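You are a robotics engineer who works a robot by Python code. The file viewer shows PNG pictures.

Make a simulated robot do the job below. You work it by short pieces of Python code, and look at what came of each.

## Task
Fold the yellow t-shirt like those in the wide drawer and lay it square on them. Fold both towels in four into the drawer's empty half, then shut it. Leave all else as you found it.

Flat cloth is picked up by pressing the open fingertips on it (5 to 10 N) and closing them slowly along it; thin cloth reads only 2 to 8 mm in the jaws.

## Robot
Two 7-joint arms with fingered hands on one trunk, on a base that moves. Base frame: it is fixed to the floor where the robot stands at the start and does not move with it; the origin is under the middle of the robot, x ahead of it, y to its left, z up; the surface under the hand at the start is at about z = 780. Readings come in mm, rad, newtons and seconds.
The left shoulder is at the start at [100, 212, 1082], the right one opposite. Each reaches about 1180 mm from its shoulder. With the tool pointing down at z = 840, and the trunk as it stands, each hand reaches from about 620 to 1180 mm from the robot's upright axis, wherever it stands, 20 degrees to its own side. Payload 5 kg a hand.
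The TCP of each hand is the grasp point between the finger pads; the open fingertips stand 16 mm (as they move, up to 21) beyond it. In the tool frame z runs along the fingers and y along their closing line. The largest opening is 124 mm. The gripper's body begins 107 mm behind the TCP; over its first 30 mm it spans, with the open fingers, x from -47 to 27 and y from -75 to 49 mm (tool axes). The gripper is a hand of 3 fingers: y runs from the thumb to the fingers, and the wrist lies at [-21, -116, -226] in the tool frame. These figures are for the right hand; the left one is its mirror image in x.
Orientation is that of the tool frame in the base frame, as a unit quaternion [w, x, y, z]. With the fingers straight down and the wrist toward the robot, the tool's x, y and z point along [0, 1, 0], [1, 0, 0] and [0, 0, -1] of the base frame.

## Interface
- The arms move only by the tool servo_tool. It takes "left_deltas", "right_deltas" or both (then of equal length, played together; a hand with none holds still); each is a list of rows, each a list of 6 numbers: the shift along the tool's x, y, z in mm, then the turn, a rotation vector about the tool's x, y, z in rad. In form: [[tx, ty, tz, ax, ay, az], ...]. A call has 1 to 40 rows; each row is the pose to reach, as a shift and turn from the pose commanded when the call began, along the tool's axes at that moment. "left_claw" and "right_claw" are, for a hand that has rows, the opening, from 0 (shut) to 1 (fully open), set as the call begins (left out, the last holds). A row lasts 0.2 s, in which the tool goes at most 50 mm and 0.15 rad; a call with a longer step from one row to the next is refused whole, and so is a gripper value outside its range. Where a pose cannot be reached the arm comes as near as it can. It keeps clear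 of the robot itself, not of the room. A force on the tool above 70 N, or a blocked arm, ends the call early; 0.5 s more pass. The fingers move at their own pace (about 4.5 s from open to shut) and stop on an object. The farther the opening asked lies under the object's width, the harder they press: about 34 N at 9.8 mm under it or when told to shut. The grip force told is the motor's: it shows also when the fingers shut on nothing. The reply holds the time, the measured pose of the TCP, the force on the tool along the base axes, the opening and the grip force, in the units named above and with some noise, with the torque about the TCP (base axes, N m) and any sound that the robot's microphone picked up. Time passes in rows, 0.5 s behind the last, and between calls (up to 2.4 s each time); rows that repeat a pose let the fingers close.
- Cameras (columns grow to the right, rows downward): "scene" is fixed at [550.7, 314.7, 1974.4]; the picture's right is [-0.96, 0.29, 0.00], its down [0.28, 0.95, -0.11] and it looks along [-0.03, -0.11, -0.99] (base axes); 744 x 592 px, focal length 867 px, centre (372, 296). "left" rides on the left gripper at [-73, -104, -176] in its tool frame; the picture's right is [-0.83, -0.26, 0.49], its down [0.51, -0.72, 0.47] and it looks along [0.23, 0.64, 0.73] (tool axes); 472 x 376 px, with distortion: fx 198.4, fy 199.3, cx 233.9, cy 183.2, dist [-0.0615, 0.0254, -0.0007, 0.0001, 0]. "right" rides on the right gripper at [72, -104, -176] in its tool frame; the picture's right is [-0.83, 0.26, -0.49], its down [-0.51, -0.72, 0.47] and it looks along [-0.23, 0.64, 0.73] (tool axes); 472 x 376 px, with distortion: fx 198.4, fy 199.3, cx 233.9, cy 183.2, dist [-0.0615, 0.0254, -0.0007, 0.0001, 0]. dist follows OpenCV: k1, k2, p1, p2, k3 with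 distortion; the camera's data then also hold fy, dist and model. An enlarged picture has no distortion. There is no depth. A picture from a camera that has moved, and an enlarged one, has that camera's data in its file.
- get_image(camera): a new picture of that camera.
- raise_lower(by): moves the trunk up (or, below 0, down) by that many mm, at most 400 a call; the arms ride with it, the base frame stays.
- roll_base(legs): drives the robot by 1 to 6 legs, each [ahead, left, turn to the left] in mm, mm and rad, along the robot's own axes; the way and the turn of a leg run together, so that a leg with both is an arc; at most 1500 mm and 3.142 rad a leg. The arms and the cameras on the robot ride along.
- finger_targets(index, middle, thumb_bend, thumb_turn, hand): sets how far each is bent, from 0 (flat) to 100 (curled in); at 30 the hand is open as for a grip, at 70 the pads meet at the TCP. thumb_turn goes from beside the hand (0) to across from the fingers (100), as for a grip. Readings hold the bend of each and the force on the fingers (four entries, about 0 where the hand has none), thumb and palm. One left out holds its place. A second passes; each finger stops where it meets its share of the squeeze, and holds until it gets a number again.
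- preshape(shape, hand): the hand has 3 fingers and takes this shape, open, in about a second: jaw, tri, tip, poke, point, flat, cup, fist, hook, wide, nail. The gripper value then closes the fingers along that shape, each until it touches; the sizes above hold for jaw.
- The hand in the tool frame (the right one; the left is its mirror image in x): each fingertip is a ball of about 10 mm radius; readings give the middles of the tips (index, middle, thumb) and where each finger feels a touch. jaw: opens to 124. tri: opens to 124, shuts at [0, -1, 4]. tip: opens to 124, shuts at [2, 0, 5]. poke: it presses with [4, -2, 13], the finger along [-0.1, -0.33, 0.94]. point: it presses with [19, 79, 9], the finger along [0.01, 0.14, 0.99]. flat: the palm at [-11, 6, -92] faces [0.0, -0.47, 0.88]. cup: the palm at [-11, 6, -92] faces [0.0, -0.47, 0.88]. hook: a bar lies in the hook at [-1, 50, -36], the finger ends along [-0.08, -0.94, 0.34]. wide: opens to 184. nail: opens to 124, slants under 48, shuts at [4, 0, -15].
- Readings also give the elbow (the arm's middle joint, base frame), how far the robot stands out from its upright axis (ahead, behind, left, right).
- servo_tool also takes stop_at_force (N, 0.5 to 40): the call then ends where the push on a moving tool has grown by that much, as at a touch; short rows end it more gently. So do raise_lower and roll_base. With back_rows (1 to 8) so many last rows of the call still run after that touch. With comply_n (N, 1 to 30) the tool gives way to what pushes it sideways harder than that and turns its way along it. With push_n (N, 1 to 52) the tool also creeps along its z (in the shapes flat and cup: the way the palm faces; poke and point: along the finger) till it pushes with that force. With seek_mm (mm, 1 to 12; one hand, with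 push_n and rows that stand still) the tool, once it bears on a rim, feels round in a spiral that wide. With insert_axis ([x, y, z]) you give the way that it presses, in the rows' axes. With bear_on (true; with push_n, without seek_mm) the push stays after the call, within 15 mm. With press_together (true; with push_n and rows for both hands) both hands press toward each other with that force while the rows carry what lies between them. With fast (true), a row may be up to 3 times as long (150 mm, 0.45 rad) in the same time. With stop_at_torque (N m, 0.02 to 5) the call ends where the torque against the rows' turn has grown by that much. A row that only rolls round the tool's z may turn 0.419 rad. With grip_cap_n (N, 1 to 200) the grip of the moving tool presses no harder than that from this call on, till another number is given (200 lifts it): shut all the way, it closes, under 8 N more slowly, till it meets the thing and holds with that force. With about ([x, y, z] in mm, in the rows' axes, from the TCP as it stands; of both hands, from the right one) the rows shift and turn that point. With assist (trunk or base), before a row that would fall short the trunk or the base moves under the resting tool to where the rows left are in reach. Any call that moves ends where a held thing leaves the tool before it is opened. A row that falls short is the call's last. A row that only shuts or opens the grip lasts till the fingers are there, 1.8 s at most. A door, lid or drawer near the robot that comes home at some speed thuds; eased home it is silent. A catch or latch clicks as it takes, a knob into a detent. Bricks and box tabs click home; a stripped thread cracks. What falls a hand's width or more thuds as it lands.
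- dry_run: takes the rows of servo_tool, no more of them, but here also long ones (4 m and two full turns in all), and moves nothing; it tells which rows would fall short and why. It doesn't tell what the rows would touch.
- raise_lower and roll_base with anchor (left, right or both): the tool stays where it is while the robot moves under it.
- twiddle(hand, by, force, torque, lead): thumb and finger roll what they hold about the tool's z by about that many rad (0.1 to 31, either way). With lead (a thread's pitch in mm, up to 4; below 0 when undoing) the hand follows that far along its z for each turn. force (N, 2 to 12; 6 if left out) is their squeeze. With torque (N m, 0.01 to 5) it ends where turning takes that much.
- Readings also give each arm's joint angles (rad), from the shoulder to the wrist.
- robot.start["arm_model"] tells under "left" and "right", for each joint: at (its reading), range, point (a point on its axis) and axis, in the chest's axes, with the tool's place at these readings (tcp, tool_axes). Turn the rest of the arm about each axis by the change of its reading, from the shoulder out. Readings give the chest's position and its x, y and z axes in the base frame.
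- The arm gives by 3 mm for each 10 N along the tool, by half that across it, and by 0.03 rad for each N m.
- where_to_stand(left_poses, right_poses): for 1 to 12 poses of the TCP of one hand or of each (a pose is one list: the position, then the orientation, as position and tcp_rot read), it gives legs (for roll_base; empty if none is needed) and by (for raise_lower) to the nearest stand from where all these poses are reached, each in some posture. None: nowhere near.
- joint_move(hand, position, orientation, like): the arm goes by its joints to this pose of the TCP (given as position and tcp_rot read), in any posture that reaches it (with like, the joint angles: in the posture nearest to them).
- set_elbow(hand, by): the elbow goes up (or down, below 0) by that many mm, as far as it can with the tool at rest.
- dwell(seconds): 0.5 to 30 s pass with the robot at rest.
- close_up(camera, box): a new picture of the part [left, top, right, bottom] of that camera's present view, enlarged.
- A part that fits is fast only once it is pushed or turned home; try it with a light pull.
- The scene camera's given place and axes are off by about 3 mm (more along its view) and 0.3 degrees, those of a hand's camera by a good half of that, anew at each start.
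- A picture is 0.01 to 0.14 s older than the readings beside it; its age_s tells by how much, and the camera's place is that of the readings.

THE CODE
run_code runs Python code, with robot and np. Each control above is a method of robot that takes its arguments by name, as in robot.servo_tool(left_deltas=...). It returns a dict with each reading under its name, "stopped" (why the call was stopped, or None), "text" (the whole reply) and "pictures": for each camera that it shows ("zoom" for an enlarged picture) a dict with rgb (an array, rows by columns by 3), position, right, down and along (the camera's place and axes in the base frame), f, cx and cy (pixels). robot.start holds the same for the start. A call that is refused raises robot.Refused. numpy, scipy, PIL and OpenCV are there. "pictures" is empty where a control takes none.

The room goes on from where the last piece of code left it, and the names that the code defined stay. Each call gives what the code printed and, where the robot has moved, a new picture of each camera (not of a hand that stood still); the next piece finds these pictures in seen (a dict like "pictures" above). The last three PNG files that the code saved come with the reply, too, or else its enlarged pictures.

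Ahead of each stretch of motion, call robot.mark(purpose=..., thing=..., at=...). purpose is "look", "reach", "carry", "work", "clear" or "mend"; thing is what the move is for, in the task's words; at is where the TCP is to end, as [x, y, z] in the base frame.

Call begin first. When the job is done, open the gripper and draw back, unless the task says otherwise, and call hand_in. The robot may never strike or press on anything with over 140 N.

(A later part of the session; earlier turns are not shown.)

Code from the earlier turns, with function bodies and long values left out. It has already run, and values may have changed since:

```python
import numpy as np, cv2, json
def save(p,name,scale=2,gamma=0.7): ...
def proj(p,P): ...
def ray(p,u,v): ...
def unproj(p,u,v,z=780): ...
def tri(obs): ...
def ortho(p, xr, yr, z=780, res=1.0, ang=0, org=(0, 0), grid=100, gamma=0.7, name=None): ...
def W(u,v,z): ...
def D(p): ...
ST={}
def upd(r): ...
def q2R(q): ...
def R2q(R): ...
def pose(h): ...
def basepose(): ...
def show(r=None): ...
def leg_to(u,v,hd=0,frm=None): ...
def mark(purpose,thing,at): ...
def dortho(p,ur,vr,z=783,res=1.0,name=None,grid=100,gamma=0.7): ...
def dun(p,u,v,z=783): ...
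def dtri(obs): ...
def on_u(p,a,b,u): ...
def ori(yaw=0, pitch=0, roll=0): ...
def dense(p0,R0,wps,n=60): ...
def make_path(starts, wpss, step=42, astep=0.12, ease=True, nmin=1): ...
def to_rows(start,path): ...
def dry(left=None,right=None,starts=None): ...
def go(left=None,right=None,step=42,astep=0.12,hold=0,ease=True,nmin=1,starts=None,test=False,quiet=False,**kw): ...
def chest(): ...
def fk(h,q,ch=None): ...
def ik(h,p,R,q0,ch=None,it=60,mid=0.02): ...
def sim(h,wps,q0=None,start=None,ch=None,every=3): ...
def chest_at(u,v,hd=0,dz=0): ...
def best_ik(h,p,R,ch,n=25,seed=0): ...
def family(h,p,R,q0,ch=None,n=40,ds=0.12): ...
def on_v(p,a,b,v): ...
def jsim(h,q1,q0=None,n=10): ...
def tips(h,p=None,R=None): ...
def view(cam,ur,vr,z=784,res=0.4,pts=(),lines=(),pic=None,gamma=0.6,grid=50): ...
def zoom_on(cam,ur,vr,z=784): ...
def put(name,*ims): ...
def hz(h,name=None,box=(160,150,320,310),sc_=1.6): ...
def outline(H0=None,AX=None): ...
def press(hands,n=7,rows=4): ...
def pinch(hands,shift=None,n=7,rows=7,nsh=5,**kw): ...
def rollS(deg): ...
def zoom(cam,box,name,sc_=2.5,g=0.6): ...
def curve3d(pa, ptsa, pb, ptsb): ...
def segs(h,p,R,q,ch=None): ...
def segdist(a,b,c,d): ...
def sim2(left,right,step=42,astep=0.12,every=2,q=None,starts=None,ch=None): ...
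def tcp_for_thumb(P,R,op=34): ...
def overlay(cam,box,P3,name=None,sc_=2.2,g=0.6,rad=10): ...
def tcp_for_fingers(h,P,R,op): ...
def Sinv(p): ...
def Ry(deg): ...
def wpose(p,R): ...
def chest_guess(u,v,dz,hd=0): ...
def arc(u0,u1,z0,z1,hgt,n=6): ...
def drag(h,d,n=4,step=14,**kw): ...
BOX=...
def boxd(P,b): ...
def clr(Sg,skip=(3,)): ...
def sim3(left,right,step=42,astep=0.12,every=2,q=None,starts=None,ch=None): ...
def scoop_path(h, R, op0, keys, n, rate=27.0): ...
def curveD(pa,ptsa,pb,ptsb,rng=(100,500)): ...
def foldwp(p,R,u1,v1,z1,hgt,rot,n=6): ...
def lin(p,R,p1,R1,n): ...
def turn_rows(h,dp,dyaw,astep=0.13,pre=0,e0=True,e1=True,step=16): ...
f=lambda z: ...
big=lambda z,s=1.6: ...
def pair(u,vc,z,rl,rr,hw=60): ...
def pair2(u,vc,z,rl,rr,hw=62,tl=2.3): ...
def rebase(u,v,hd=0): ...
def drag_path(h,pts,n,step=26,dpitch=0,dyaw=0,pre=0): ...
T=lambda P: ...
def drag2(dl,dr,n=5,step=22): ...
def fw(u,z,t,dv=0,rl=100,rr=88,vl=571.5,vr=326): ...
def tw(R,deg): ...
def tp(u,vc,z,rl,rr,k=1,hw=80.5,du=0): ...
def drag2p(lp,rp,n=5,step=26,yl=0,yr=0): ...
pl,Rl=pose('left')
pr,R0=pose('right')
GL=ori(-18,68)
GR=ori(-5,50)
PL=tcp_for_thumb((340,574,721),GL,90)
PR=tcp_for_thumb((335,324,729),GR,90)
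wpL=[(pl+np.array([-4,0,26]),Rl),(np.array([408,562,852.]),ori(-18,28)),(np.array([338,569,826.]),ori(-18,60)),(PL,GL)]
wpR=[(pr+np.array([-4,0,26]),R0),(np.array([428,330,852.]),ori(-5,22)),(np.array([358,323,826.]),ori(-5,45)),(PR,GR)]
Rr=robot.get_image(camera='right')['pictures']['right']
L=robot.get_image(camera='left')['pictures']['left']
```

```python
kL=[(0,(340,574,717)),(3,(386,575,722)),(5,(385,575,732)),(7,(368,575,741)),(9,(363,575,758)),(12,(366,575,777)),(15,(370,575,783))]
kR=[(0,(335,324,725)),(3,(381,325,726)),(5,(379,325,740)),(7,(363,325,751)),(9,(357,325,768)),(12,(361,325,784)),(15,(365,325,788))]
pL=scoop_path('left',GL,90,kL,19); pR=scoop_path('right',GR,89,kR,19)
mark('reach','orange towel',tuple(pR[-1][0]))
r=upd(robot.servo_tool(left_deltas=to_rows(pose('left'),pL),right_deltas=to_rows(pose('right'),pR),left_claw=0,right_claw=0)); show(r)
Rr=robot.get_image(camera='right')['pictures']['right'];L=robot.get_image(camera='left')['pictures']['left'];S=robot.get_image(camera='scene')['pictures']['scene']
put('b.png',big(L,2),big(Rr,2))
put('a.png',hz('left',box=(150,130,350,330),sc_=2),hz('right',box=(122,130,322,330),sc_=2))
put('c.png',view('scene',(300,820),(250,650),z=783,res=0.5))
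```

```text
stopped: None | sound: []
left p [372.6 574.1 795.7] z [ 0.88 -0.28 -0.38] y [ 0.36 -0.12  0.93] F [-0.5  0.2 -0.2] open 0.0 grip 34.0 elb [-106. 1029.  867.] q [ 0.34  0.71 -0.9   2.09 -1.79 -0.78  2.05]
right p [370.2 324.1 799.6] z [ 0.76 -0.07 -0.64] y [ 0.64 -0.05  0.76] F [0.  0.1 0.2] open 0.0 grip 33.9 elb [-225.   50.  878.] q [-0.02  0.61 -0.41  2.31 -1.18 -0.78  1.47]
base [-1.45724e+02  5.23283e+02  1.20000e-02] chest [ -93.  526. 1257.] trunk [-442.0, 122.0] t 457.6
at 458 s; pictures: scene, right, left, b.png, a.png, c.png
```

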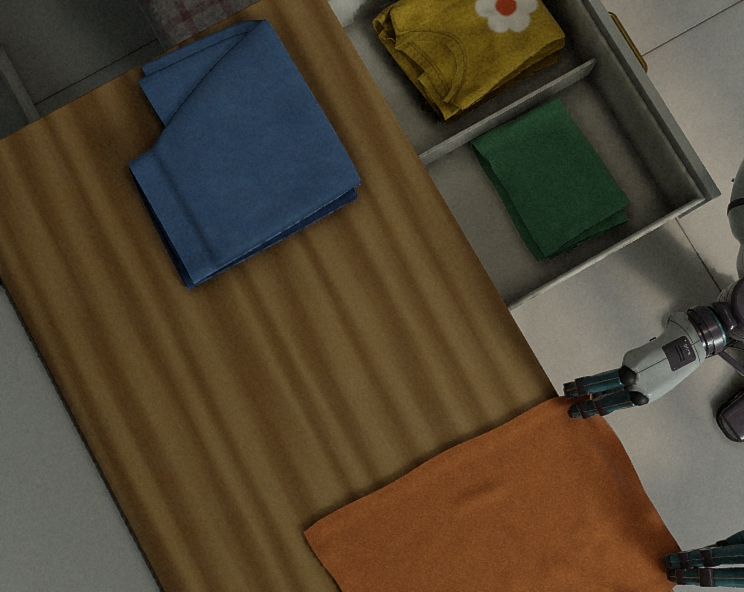

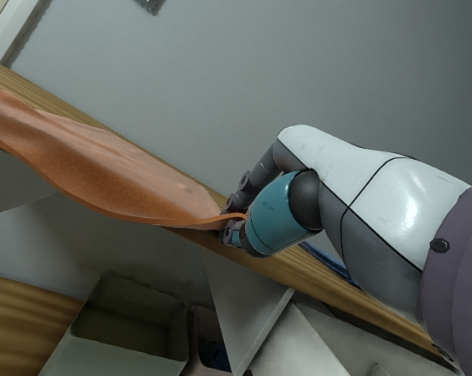

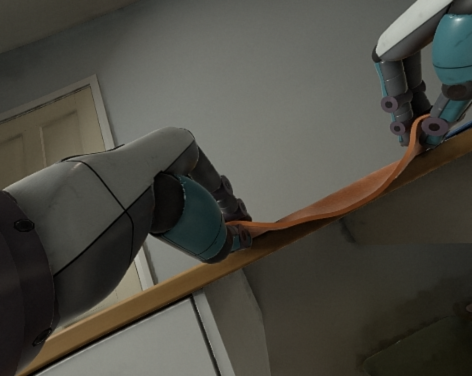

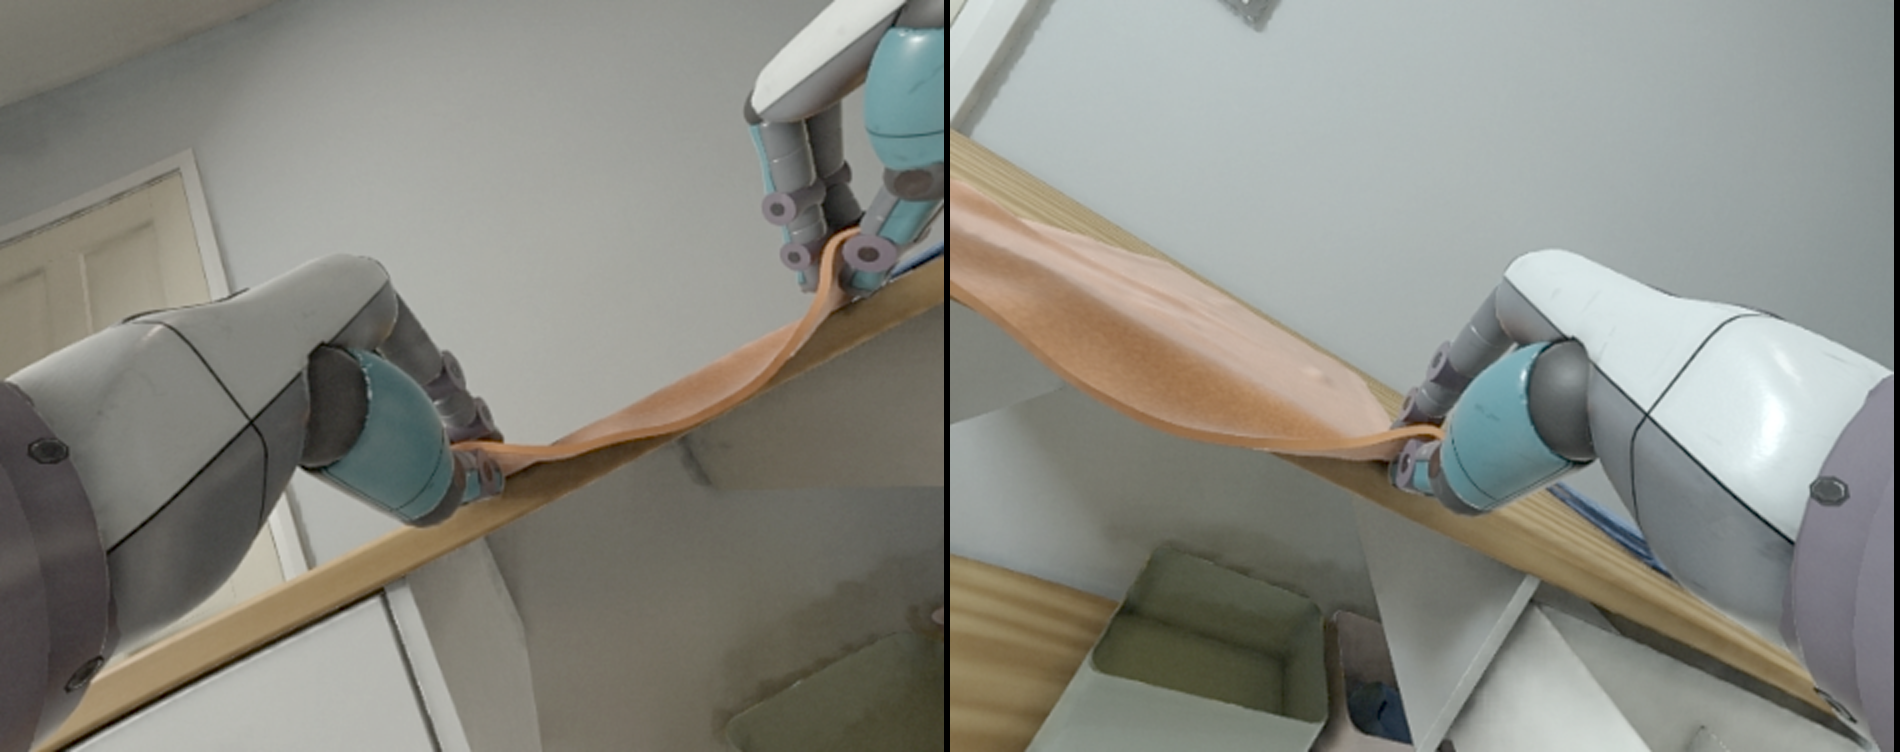

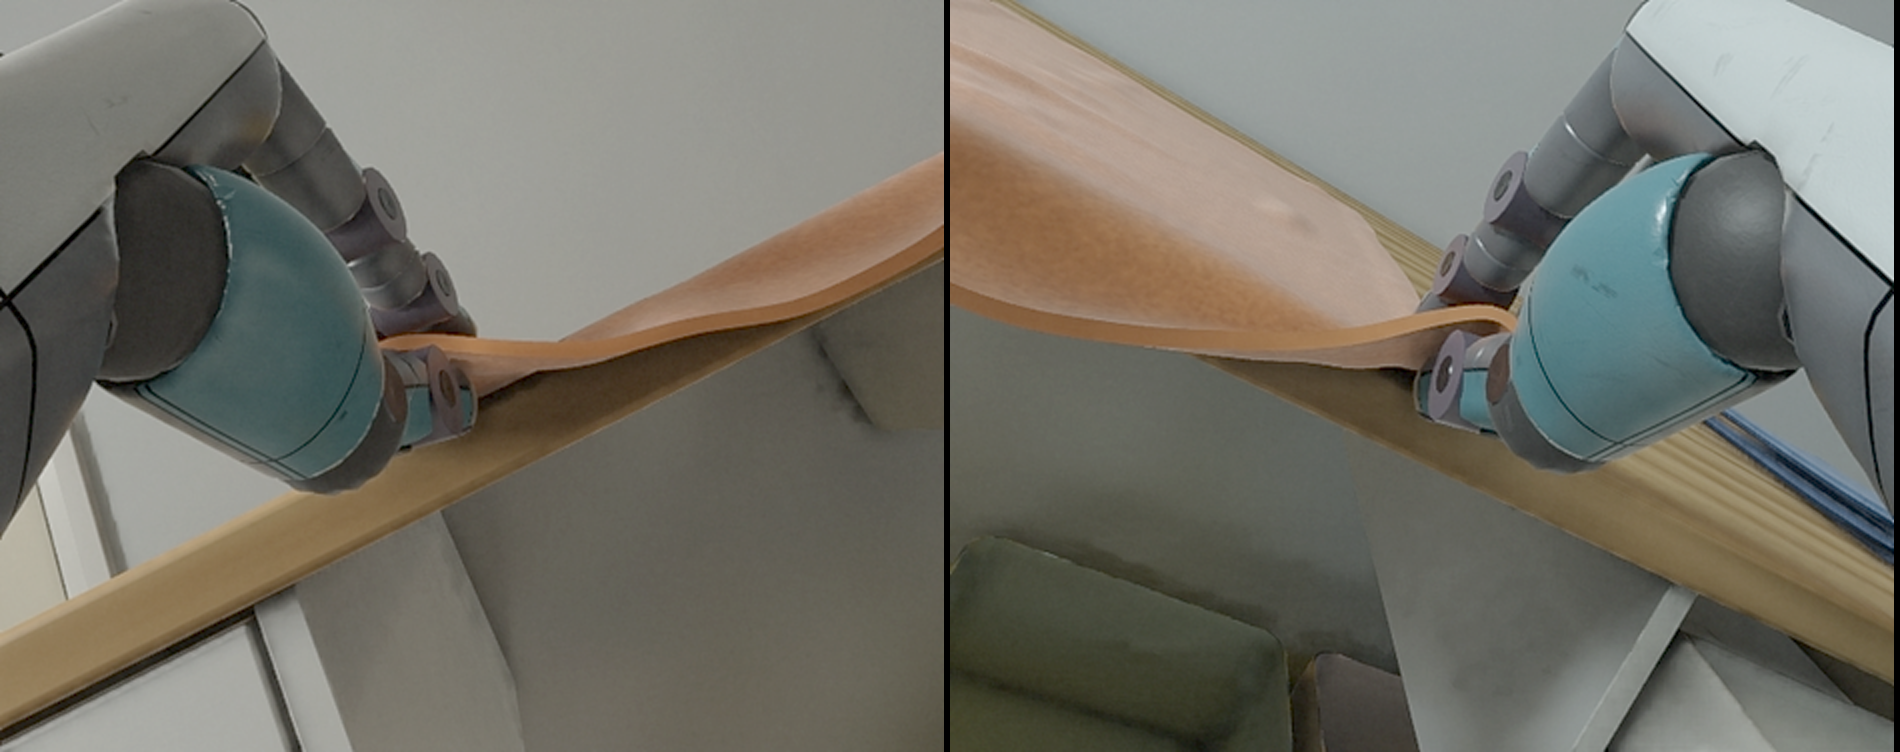

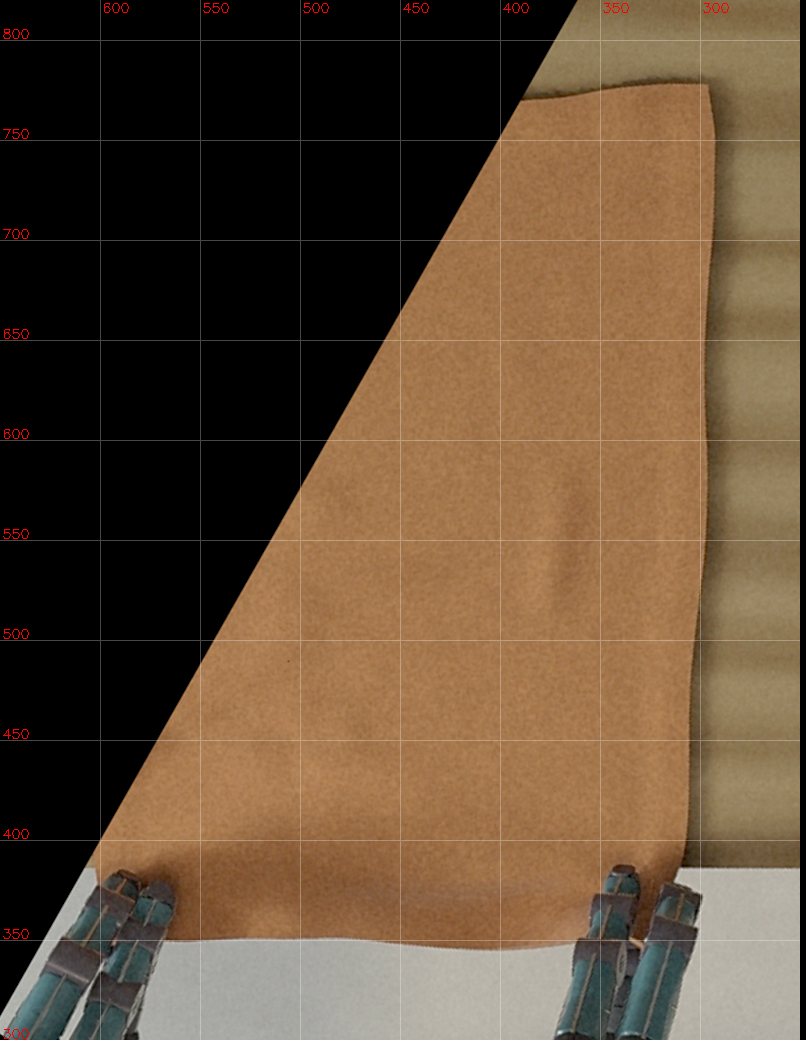

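```python
def fw2(u,z,t,s): return fw(u,z,t,0,104,92,574-4*s,324-8.5*s)
wp=[fw2(405,838,.1,0),fw2(450,885,.26,.2),fw2(495,912,.42,.4),fw2(645,900,.78,.9),fw2(705,865,.92,1),fw2(750,817,1,1)]
wl=[a for a,b in wp];wr=[b for a,b in wp]
q=sim3(wl,wr,step=32,every=2)
go(left=wl,right=wr,step=32,test=True)
```

```text
0 gap 125  | l err0 j4:0.37 elb[-105 1029  867] clr57(2 top) | r err0 j4:0.16 elb[-208   45  875] clr60(1 front)
2 gap 123  | l err0 j4:0.22 elb[ -71 1030  867] clr87(2 top) | r err0 j4:0.07 elb[-117   24  868] clr84(1 front)
4 gap 122  | l err0 j4:0.16 elb[  18 1044  890] clr130(2 top) | r err0 j4:0.07 elb[-20  25 869] clr54(1 front)
6 gap 121  | l err0 j4:0.19 elb[  95 1040  917] clr162(2 top) | r err0 j4:0.17 elb[ 69  41 880] clr56(1 front)
8 gap 120  | l err0 j4:0.34 elb[ 159 1022  941] clr165(2 top) | r err0 j6:0.28 elb[142  61 901] clr102(1 front)
10 gap 119  | l err0 j4:0.58 elb[218 993 968] clr161(2 top) | r err0 j6:0.19 elb[209  85 934] clr152(1 lwall)
12 gap 119  | l err0 j6:0.61 elb[273 952 999] clr149(2 top) | r err0 j6:0.15 elb[270 116 977] clr149(2 top)
14 gap 118  | l err0 j6:0.56 elb[ 319  896 1027] clr110(2 top) | r err0 j6:0.18 elb[ 322  161 1022] clr109(2 top)
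16 gap 118  | l err0 j6:0.56 elb[ 355  825 1058] clr60(2 top) | r err0 j6:0.29 elb[ 366  229 1073] clr58(2 top)
17 gap 117  | l err0 j6:0.57 elb[ 363  803 1068] clr47(2 top) | r err0 j6:0.34 elb[ 377  254 1092] clr46(2 top)
18 rows: every row is in reach
left fingertips at the last pose, as now bent (base frame): [[606.0, 713.0, 809.0], [597.0, 731.0, 805.0], [589.0, 720.0, 818.0]]
right fingertips at the last pose, as now bent (base frame): [[660.0, 484.0, 807.0], [661.0, 458.0, 816.0], [649.0, 474.0, 821.0]]
at 458 s; pictures: scene
```

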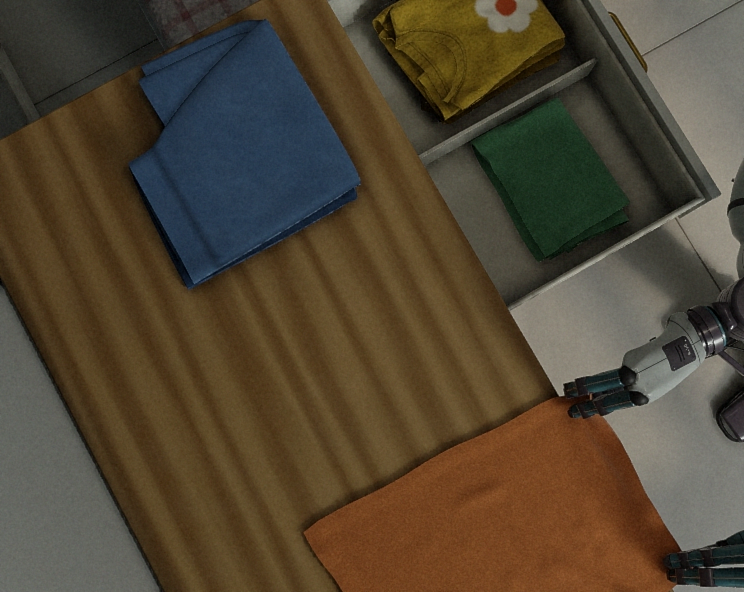

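```python
mark('work','orange towel',(750,316,817))
go(left=wl,right=wr,step=32)
Rr=robot.get_image(camera='right')['pictures']['right'];L=robot.get_image(camera='left')['pictures']['left'];S=robot.get_image(camera='scene')['pictures']['scene']
put('b.png',big(L,2),big(Rr,2))
put('a.png',view('right',(500,860),(250,650),z=785,res=0.6),view('left',(500,860),(250,650),z=785,res=0.6),view('scene',(500,860),(250,650),z=785,res=0.6,pic=S))
```

```text
stopped: None | sound: []
left p [749.1 569.5 812.9] z [-0.58 -0.29 -0.76] y [ 0.81 -0.12 -0.57] F [-0.6  0.1  0. ] open 0.0 grip 34.4 elb [ 361.  796. 1063.] q [ 1.58  0.17 -0.87  0.7   1.1  -1.46  0.42]
right p [749.5 315.2 817.3] z [-0.67 -0.06 -0.74] y [ 0.74 -0.05 -0.67] F [ 0.2  1.2 -0.3] open 0.0 grip 33.9 elb [ 376.  266. 1086.] q [ 1.62  0.15 -0.6   0.51  0.54 -1.69  0.15]
base [-1.45724e+02  5.23283e+02  1.20000e-02] chest [ -93.  526. 1257.] trunk [-442.0, 122.0] t 461.8
["left joints allow a turn about the tool's z of: [0.524, -0.698]", "right joints allow a turn about the tool's z of: [0.698, -0.349]"]
at 462 s; pictures: scene, right, left, b.png
```

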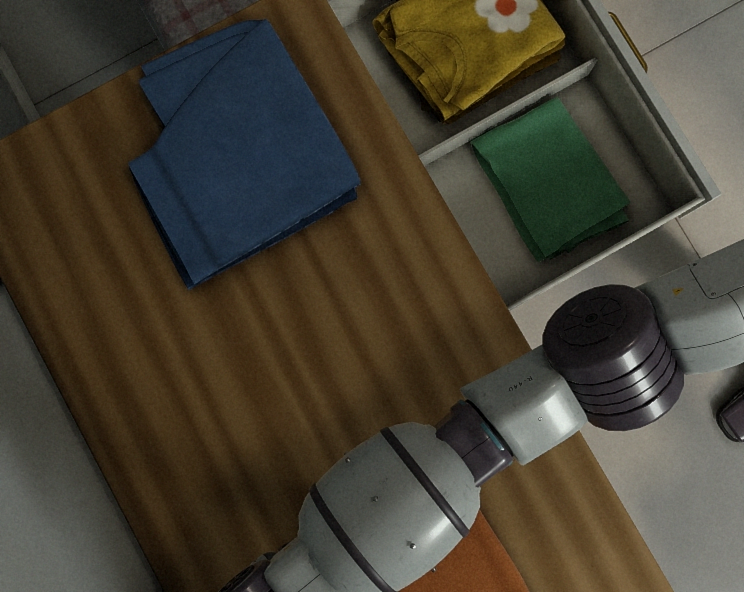

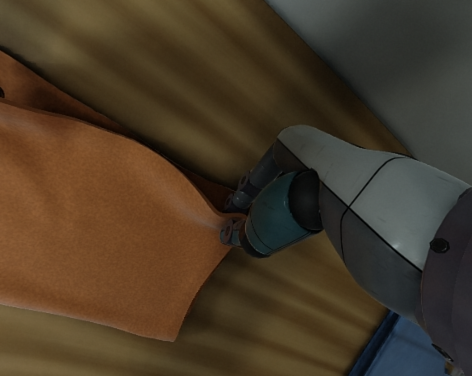

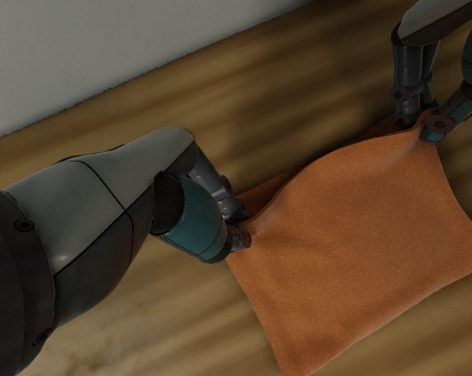

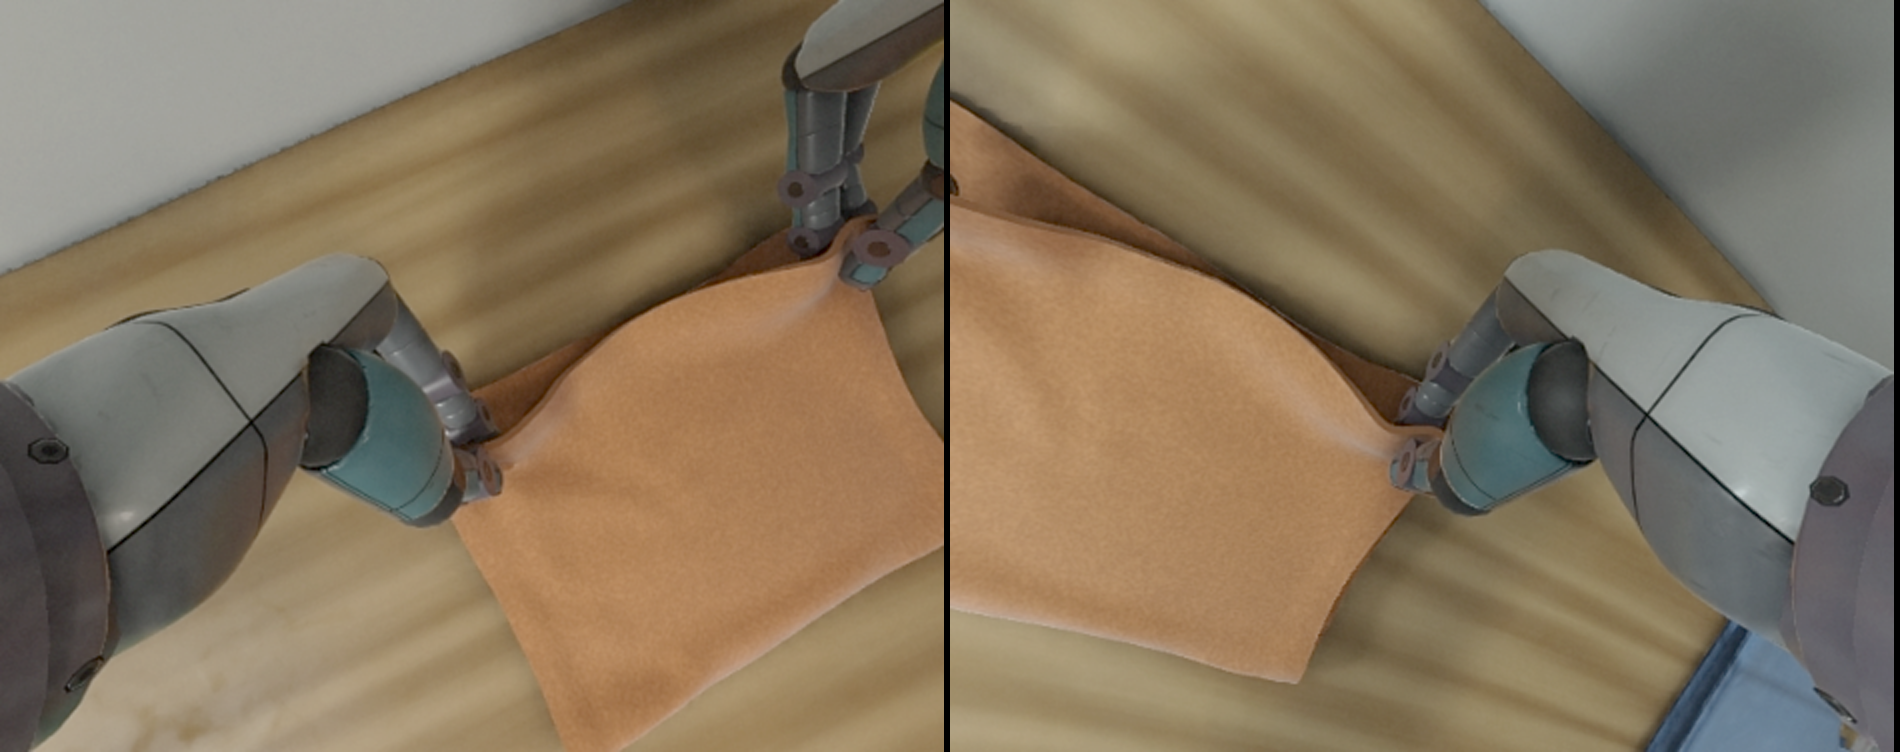

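```python
put('d.png',view('right',(500,860),(250,650),z=785,res=0.6,pic=Rr),view('left',(500,860),(250,650),z=785,res=0.6,pic=L),view('scene',(500,860),(250,650),z=785,res=0.6,pic=S))
print('bottom edge R',[dun(Rr,a,b,783).round(0) for a,b in [(0,51),(90,107),(200,177),(232,189)]])
print('bottom edge L',[dun(L,a,b,783).round(0) for a,b in [(240,196),(290,170),(360,137),(393,116)]])
print('top edge',curveD(L,[(262,212),(285,185),(310,163),(340,148),(380,137),(405,129)],Rr,[(0,98),(50,111),(100,126),(140,143),(170,168),(195,193),(215,213),(235,215)]))
print('fold',dun(Rr,174,341,790).round(0),dun(L,283,376,790).round(0))
```

```text
bottom edge R [array([778., 572., 783.]), array([777., 498., 783.]), array([772., 369., 783.]), array([780., 328., 783.])]
bottom edge L [array([773., 546., 783.]), array([775., 474., 783.]), array([773., 368., 783.]), array([779., 310., 783.])]
top edge [(array([748., 534., 817.]), np.float64(2.8)), (array([754., 444., 633.]), np.float64(0.0)), (array([772., 443., 776.]), np.float64(1.2)), (array([772., 424., 819.]), np.float64(0.1)), (array([763., 381., 827.]), np.float64(0.2)), (array([759., 363., 840.]), np.float64(0.1))]
fold [571. 289. 790.] [565. 593. 790.]
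at 462 s; pictures: none, as the robot has not moved
```

```python
put('d.png',view('right',(500,860),(250,650),z=785,res=0.7,pic=Rr),view('left',(500,860),(250,650),z=785,res=0.7,pic=L),view('scene',(500,860),(250,650),z=785,res=0.7,pic=S))
put('e.png',hz('left',box=(190,90,450,300),sc_=1.9),hz('right',box=(150,140,310,300),sc_=1.9))
```

```text
at 462 s; pictures: d.png, e.png
```

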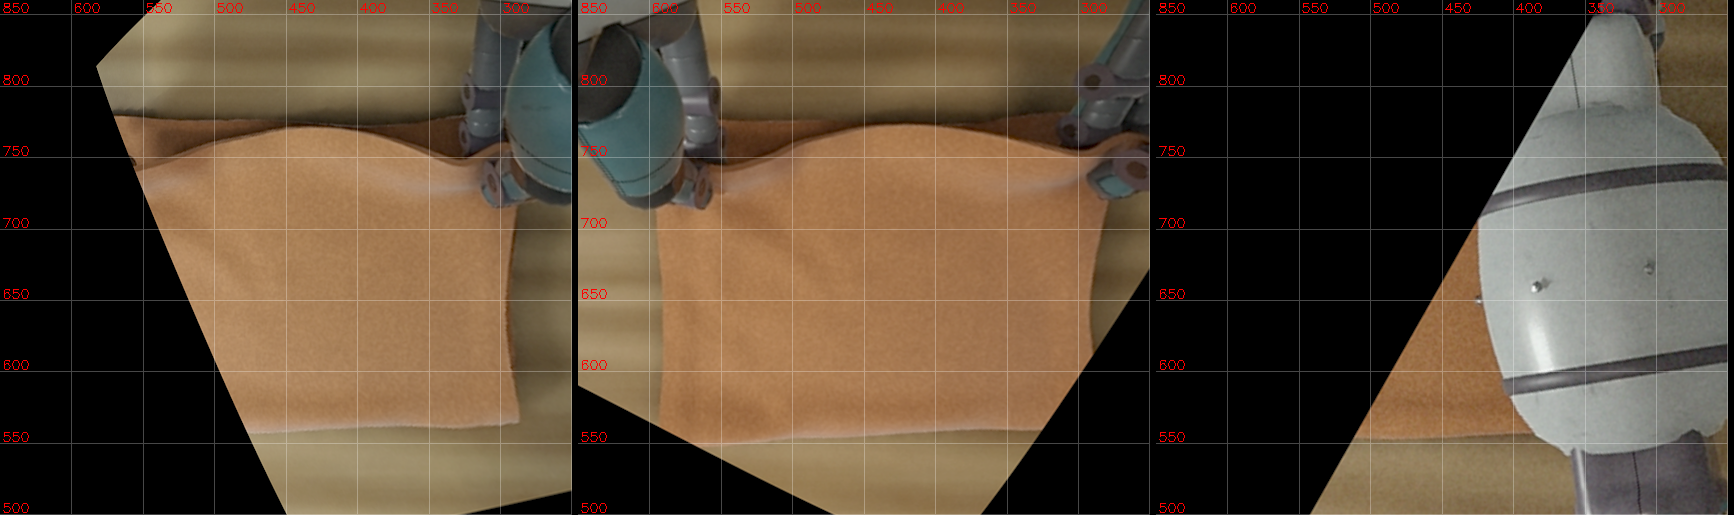

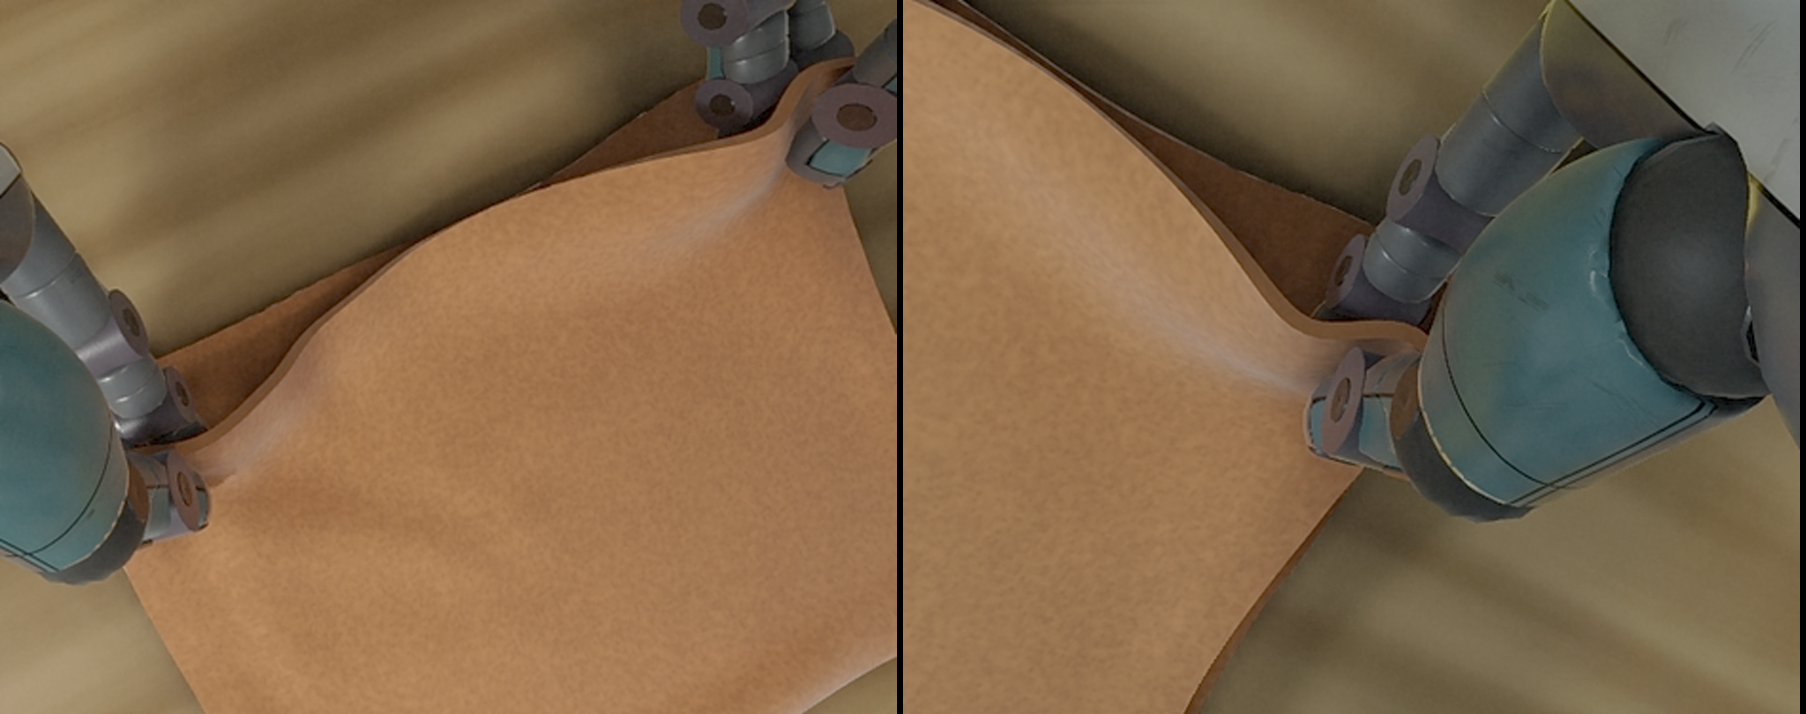

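```python
pl,Rl=pose('left');pr,R0=pose('right')
mark('work','orange towel',(752,315,814))
go(left=[(pl+np.array([7,0,-1]),Rl)],right=[(pr+np.array([2,0,-3]),R0)],nmin=2,quiet=True)
pl,Rl=pose('left');pr,R0=pose('right')
def rel(p,R):
    R1=Ry(10)@R
    a=lin(p,R,p+np.array([1,0,8]),R1,6)
    b=lin(a[-1][0],R1,p+np.array([8,0,30]),Ry(14)@R,3)
    c=lin(b[-1][0],b[-1][1],p+np.array([4,0,62]),Ry(22)@R,2)
    return a+b+c
print((Ry(10)@Rl)[:,2],Rl[:,2])
mark('clear','orange towel',tuple(pr+np.array([4,0,62])))
r=upd(robot.servo_tool(left_deltas=to_rows((pl,Rl),rel(pl,Rl)),right_deltas=to_rows((pr,R0),rel(pr,R0)),left_claw=0.3,right_claw=0.3)); show(r)
Rr=robot.get_image(camera='right')['pictures']['right'];L=robot.get_image(camera='left')['pictures']['left'];S=robot.get_image(camera='scene')['pictures']['scene']
put('b.png',big(L,2),big(Rr,2))
put('d.png',view('right',(500,860),(250,650),z=787,res=0.7,pic=Rr),view('left',(500,860),(250,650),z=787,res=0.7,pic=L),view('scene',(500,860),(250,650),z=787,res=0.7,pic=S))
```

```text
[-0.43834482 -0.28527146 -0.85233445] [-0.5796917  -0.28527146 -0.7632678 ]
stopped: None | sound: []
left p [759.5 569.6 874.1] z [-0.26 -0.29 -0.92] y [ 0.97 -0.12 -0.23] F [-0.3  0.1  0. ] open 38.0 grip 0.1 elb [ 326.  884. 1032.] q [ 1.49  0.36 -0.88  1.2   0.96 -1.28  0.6 ]
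right p [756.3 315.6 875.9] z [-0.34 -0.06 -0.94] y [ 0.94 -0.05 -0.34] F [-0.   0.8 -0.6] open 37.4 grip 0.1 elb [ 320.  179. 1008.] q [ 1.42  0.34 -0.57  1.18  0.5  -1.66  0.35]
base [-1.45724e+02  5.23283e+02  1.20000e-02] chest [ -93.  526. 1257.] trunk [-442.0, 122.0] t 466.0
at 466 s; pictures: scene, right, left, b.png, d.png
```

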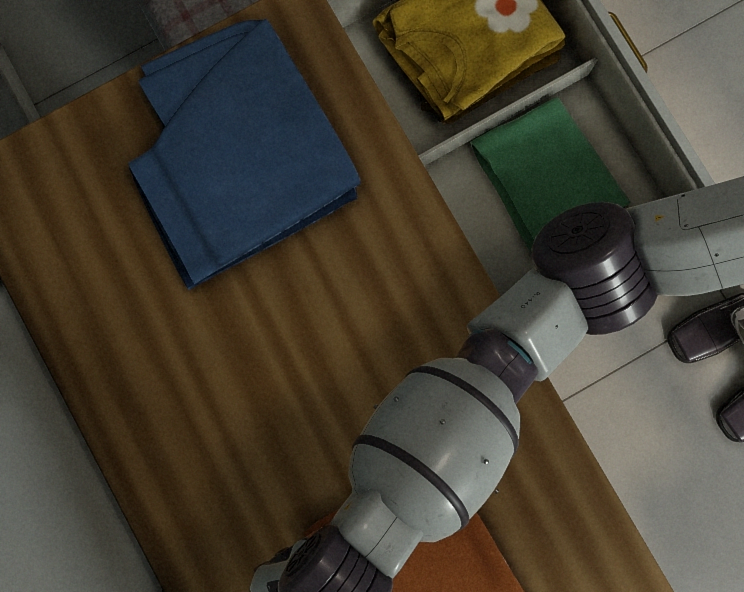

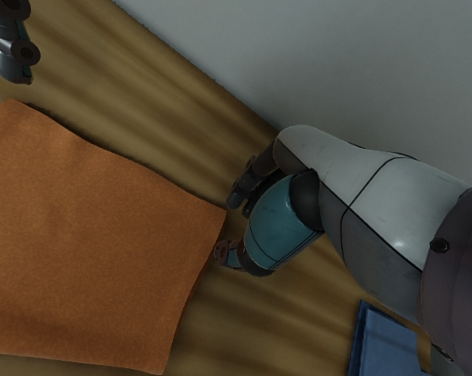

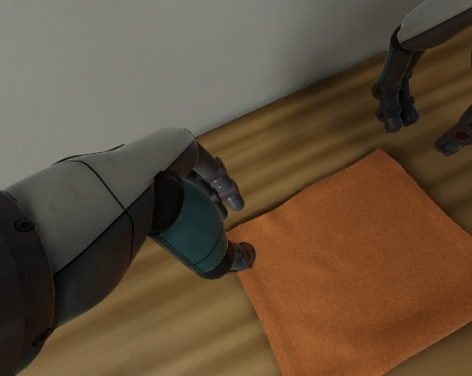

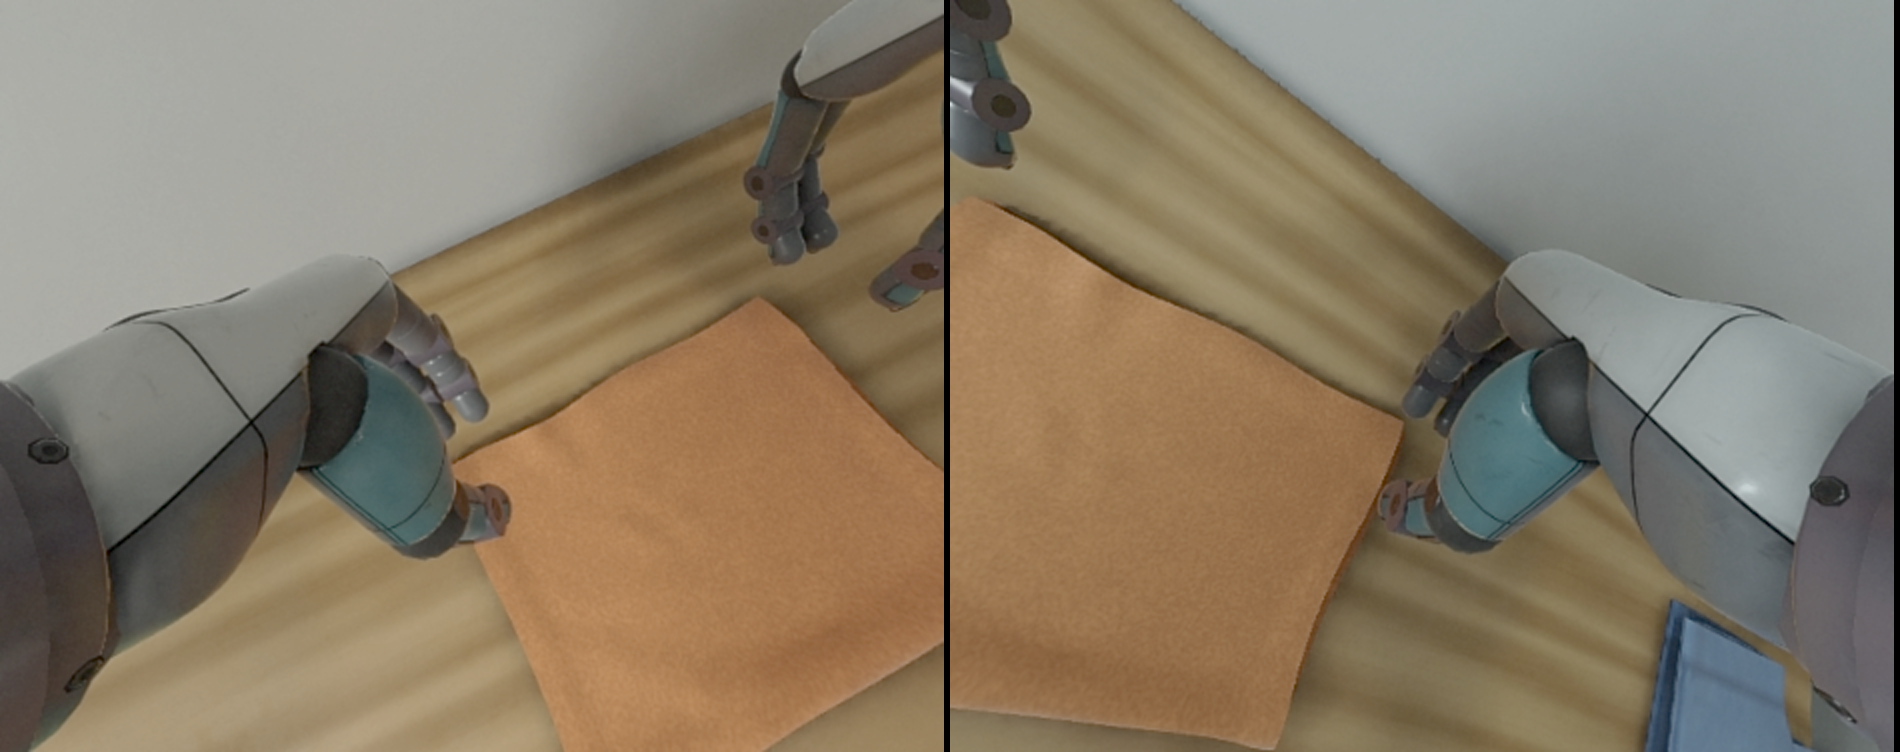

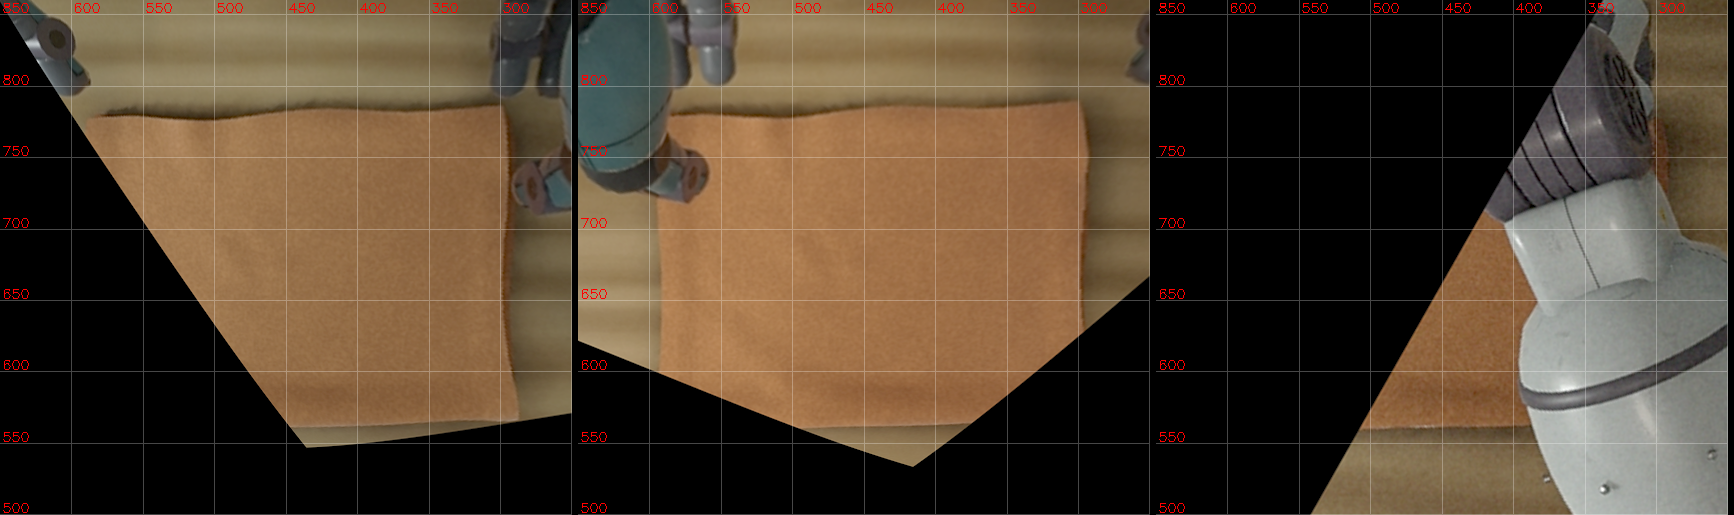

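```python
pl,Rl=pose('left');pr,R0=pose('right')
Ra=ori(-30,1.8); GL2=ori(-25,70)
wpL=[(np.array([660,590,895.]),ori(-22,0)),(np.array([520,590,895.]),ori(-24,22)),(np.array([390,570,865.]),ori(-25,55)),(np.array([325,560,828.]),GL2)]
wpR=[(np.array([745,340,875.]),ori(-12,-12)),(np.array([705,405,862.]),ori(-24,-3)),(np.array([678,438,838.]),Ra),(np.array([672,445,808.]),Ra)]
q=sim3(wpL,wpR,step=36,every=2)
go(left=wpL,right=wpR,step=36,test=True)
st={'left':wpL[-1],'right':(np.array([672,445,800.]),Ra)}
q2=sim3(None,[(np.array([580,436,800.]),ori(18,1.8)),(np.array([482,428,800.]),ori(66,1.8))],q=q,starts=st,every=2)
```

```text
0 gap 120  | l err0 j6:0.73 elb[ 321  897 1031] clr130(2 top) | r err0 j6:0.36 elb[ 317  173 1006] clr127(2 top)
2 gap 126  | l err0 j6:0.74 elb[ 298  943 1029] clr148(2 top) | r err0 j6:0.38 elb[305 163 993] clr130(2 top)
4 gap 104  | l err0 j6:0.76 elb[ 271  984 1027] clr155(2 top) | r err0 j6:0.40 elb[293 156 980] clr131(2 top)
6 gap 93  | l err0 j4:0.50 elb[ 211 1034 1003] clr155(2 top) | r err0 j6:0.37 elb[282 160 963] clr128(2 top)
8 gap 99  | l err0 j4:0.29 elb[ 144 1070  981] clr152(2 top) | r err0 j6:0.33 elb[272 170 947] clr121(2 top)
10 gap 110  | l err0 j4:0.17 elb[  64 1084  947] clr138(2 top) | r err0 j6:0.31 elb[268 175 940] clr114(2 top)
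12 gap 128  | l err0 j4:0.16 elb[ -35 1068  902] clr113(2 top) | r err0 j6:0.29 elb[263 180 933] clr105(2 top)
14 gap 139  | l err0 j4:0.22 elb[-195  977  849] clr102(2 top) | r err0 j6:0.29 elb[258 184 925] clr89(2 top)
16 gap 156  | l err0 j4:0.33 elb[-166 1027  875] clr110(2 top) | r err0 j6:0.32 elb[251 185 918] clr68(2 top)
17 rows: every row is in reach
left fingertips at the last pose, as now bent (base frame): [[204.0, 609.0, 850.0], [208.0, 632.0, 851.0], [185.0, 621.0, 796.0]]
right fingertips at the last pose, as now bent (base frame): [[584.0, 584.0, 804.0], [578.0, 562.0, 804.0], [527.0, 593.0, 803.0]]
0 gap 155  | r err0 j6:0.36 elb[243 173 915] clr60(2 top)
2 gap 164  | r err0 j6:0.48 elb[223 130 918] clr60(2 top)
4 gap 173  | r err0 j6:0.61 elb[205  89 928] clr60(2 top)
6 gap 153  | r err0 j4:0.61 elb[190  52 943] clr60(2 top)
8 gap 149  | r err0 j4:0.58 elb[178  21 963] clr60(2 top)
10 gap 158  | r err0 j4:0.56 elb[170  -4 983] clr60(2 top)
12 gap 138  | r err0 j4:0.55 elb[ 165  -22 1002] clr60(2 top)
14 gap 122  | r err0 j4:0.55 elb[ 164  -30 1011] clr60(2 top)
at 466 s; pictures: scene
```

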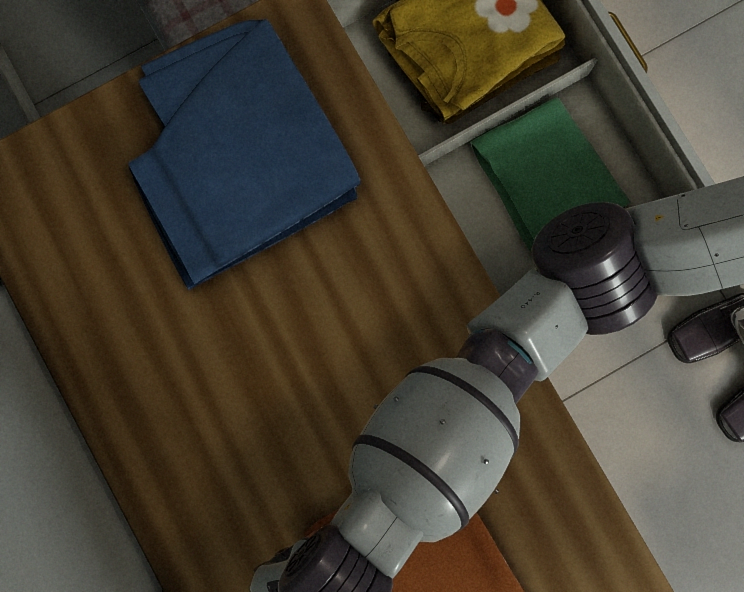

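```python
mark('reach','orange towel',(672,445,800))
go(left=wpL,right=wpR,step=36,left_claw=0.73,right_claw=0.87)
r=press(['right'],5,3); show(r)
Rr=robot.get_image(camera='right')['pictures']['right'];L=robot.get_image(camera='left')['pictures']['left'];S=robot.get_image(camera='scene')['pictures']['scene']
put('b.png',big(L,2),big(Rr,2))
put('d.png',view('right',(500,860),(250,650),z=787,res=0.7,pic=Rr))
```

```text
stopped: None | sound: []
left p [325.8 561.1 826.9] z [ 0.85 -0.4  -0.34] y [ 0.31 -0.15  0.94] F [-0.5  0.  -0.3] open 91.3 grip 0.1 elb [-141. 1043.  884.] q [ 0.23  0.75 -0.83  2.18 -1.95 -0.68  2.18]
right p [671.9 444.7 807.3] z [ 0.02 -0.02 -1.  ] y [ 0.87 -0.5   0.03] F [-0.2  0.5 -0.1] open 109.1 grip 0.0 elb [234. 217. 892.] q [ 1.11  0.26 -0.69  1.62 -0.02 -1.69  1.1 ]
base [-1.45724e+02  5.23283e+02  1.20000e-02] chest [ -93.  526. 1257.] trunk [-442.0, 122.0] t 470.6
["left joints allow a turn about the tool's z of: [2.967, -1.92]", "right joints allow a turn about the tool's z of: [1.047, -4.189]"]
stopped: None | sound: []
left p [325.8 561.2 826.8] z [ 0.85 -0.4  -0.34] y [ 0.31 -0.15  0.94] F [-0.5  0.1 -0.2] open 91.3 grip 0.1 elb [-141. 1043.  884.] q [ 0.23  0.75 -0.83  2.18 -1.95 -0.68  2.18]
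right p [672.7 444.9 802. ] z [ 0.02 -0.02 -1.  ] y [ 0.87 -0.5   0.03] F [-0.2  0.7  0.5] open 109.1 grip 0.0 elb [232. 218. 891.] q [ 1.1   0.26 -0.69  1.61 -0.03 -1.68  1.11]
base [-1.45724e+02  5.23283e+02  1.20000e-02] chest [ -93.  526. 1257.] trunk [-442.0, 122.0] t 471.5
at 472 s; pictures: scene, right, left, b.png, d.png
```

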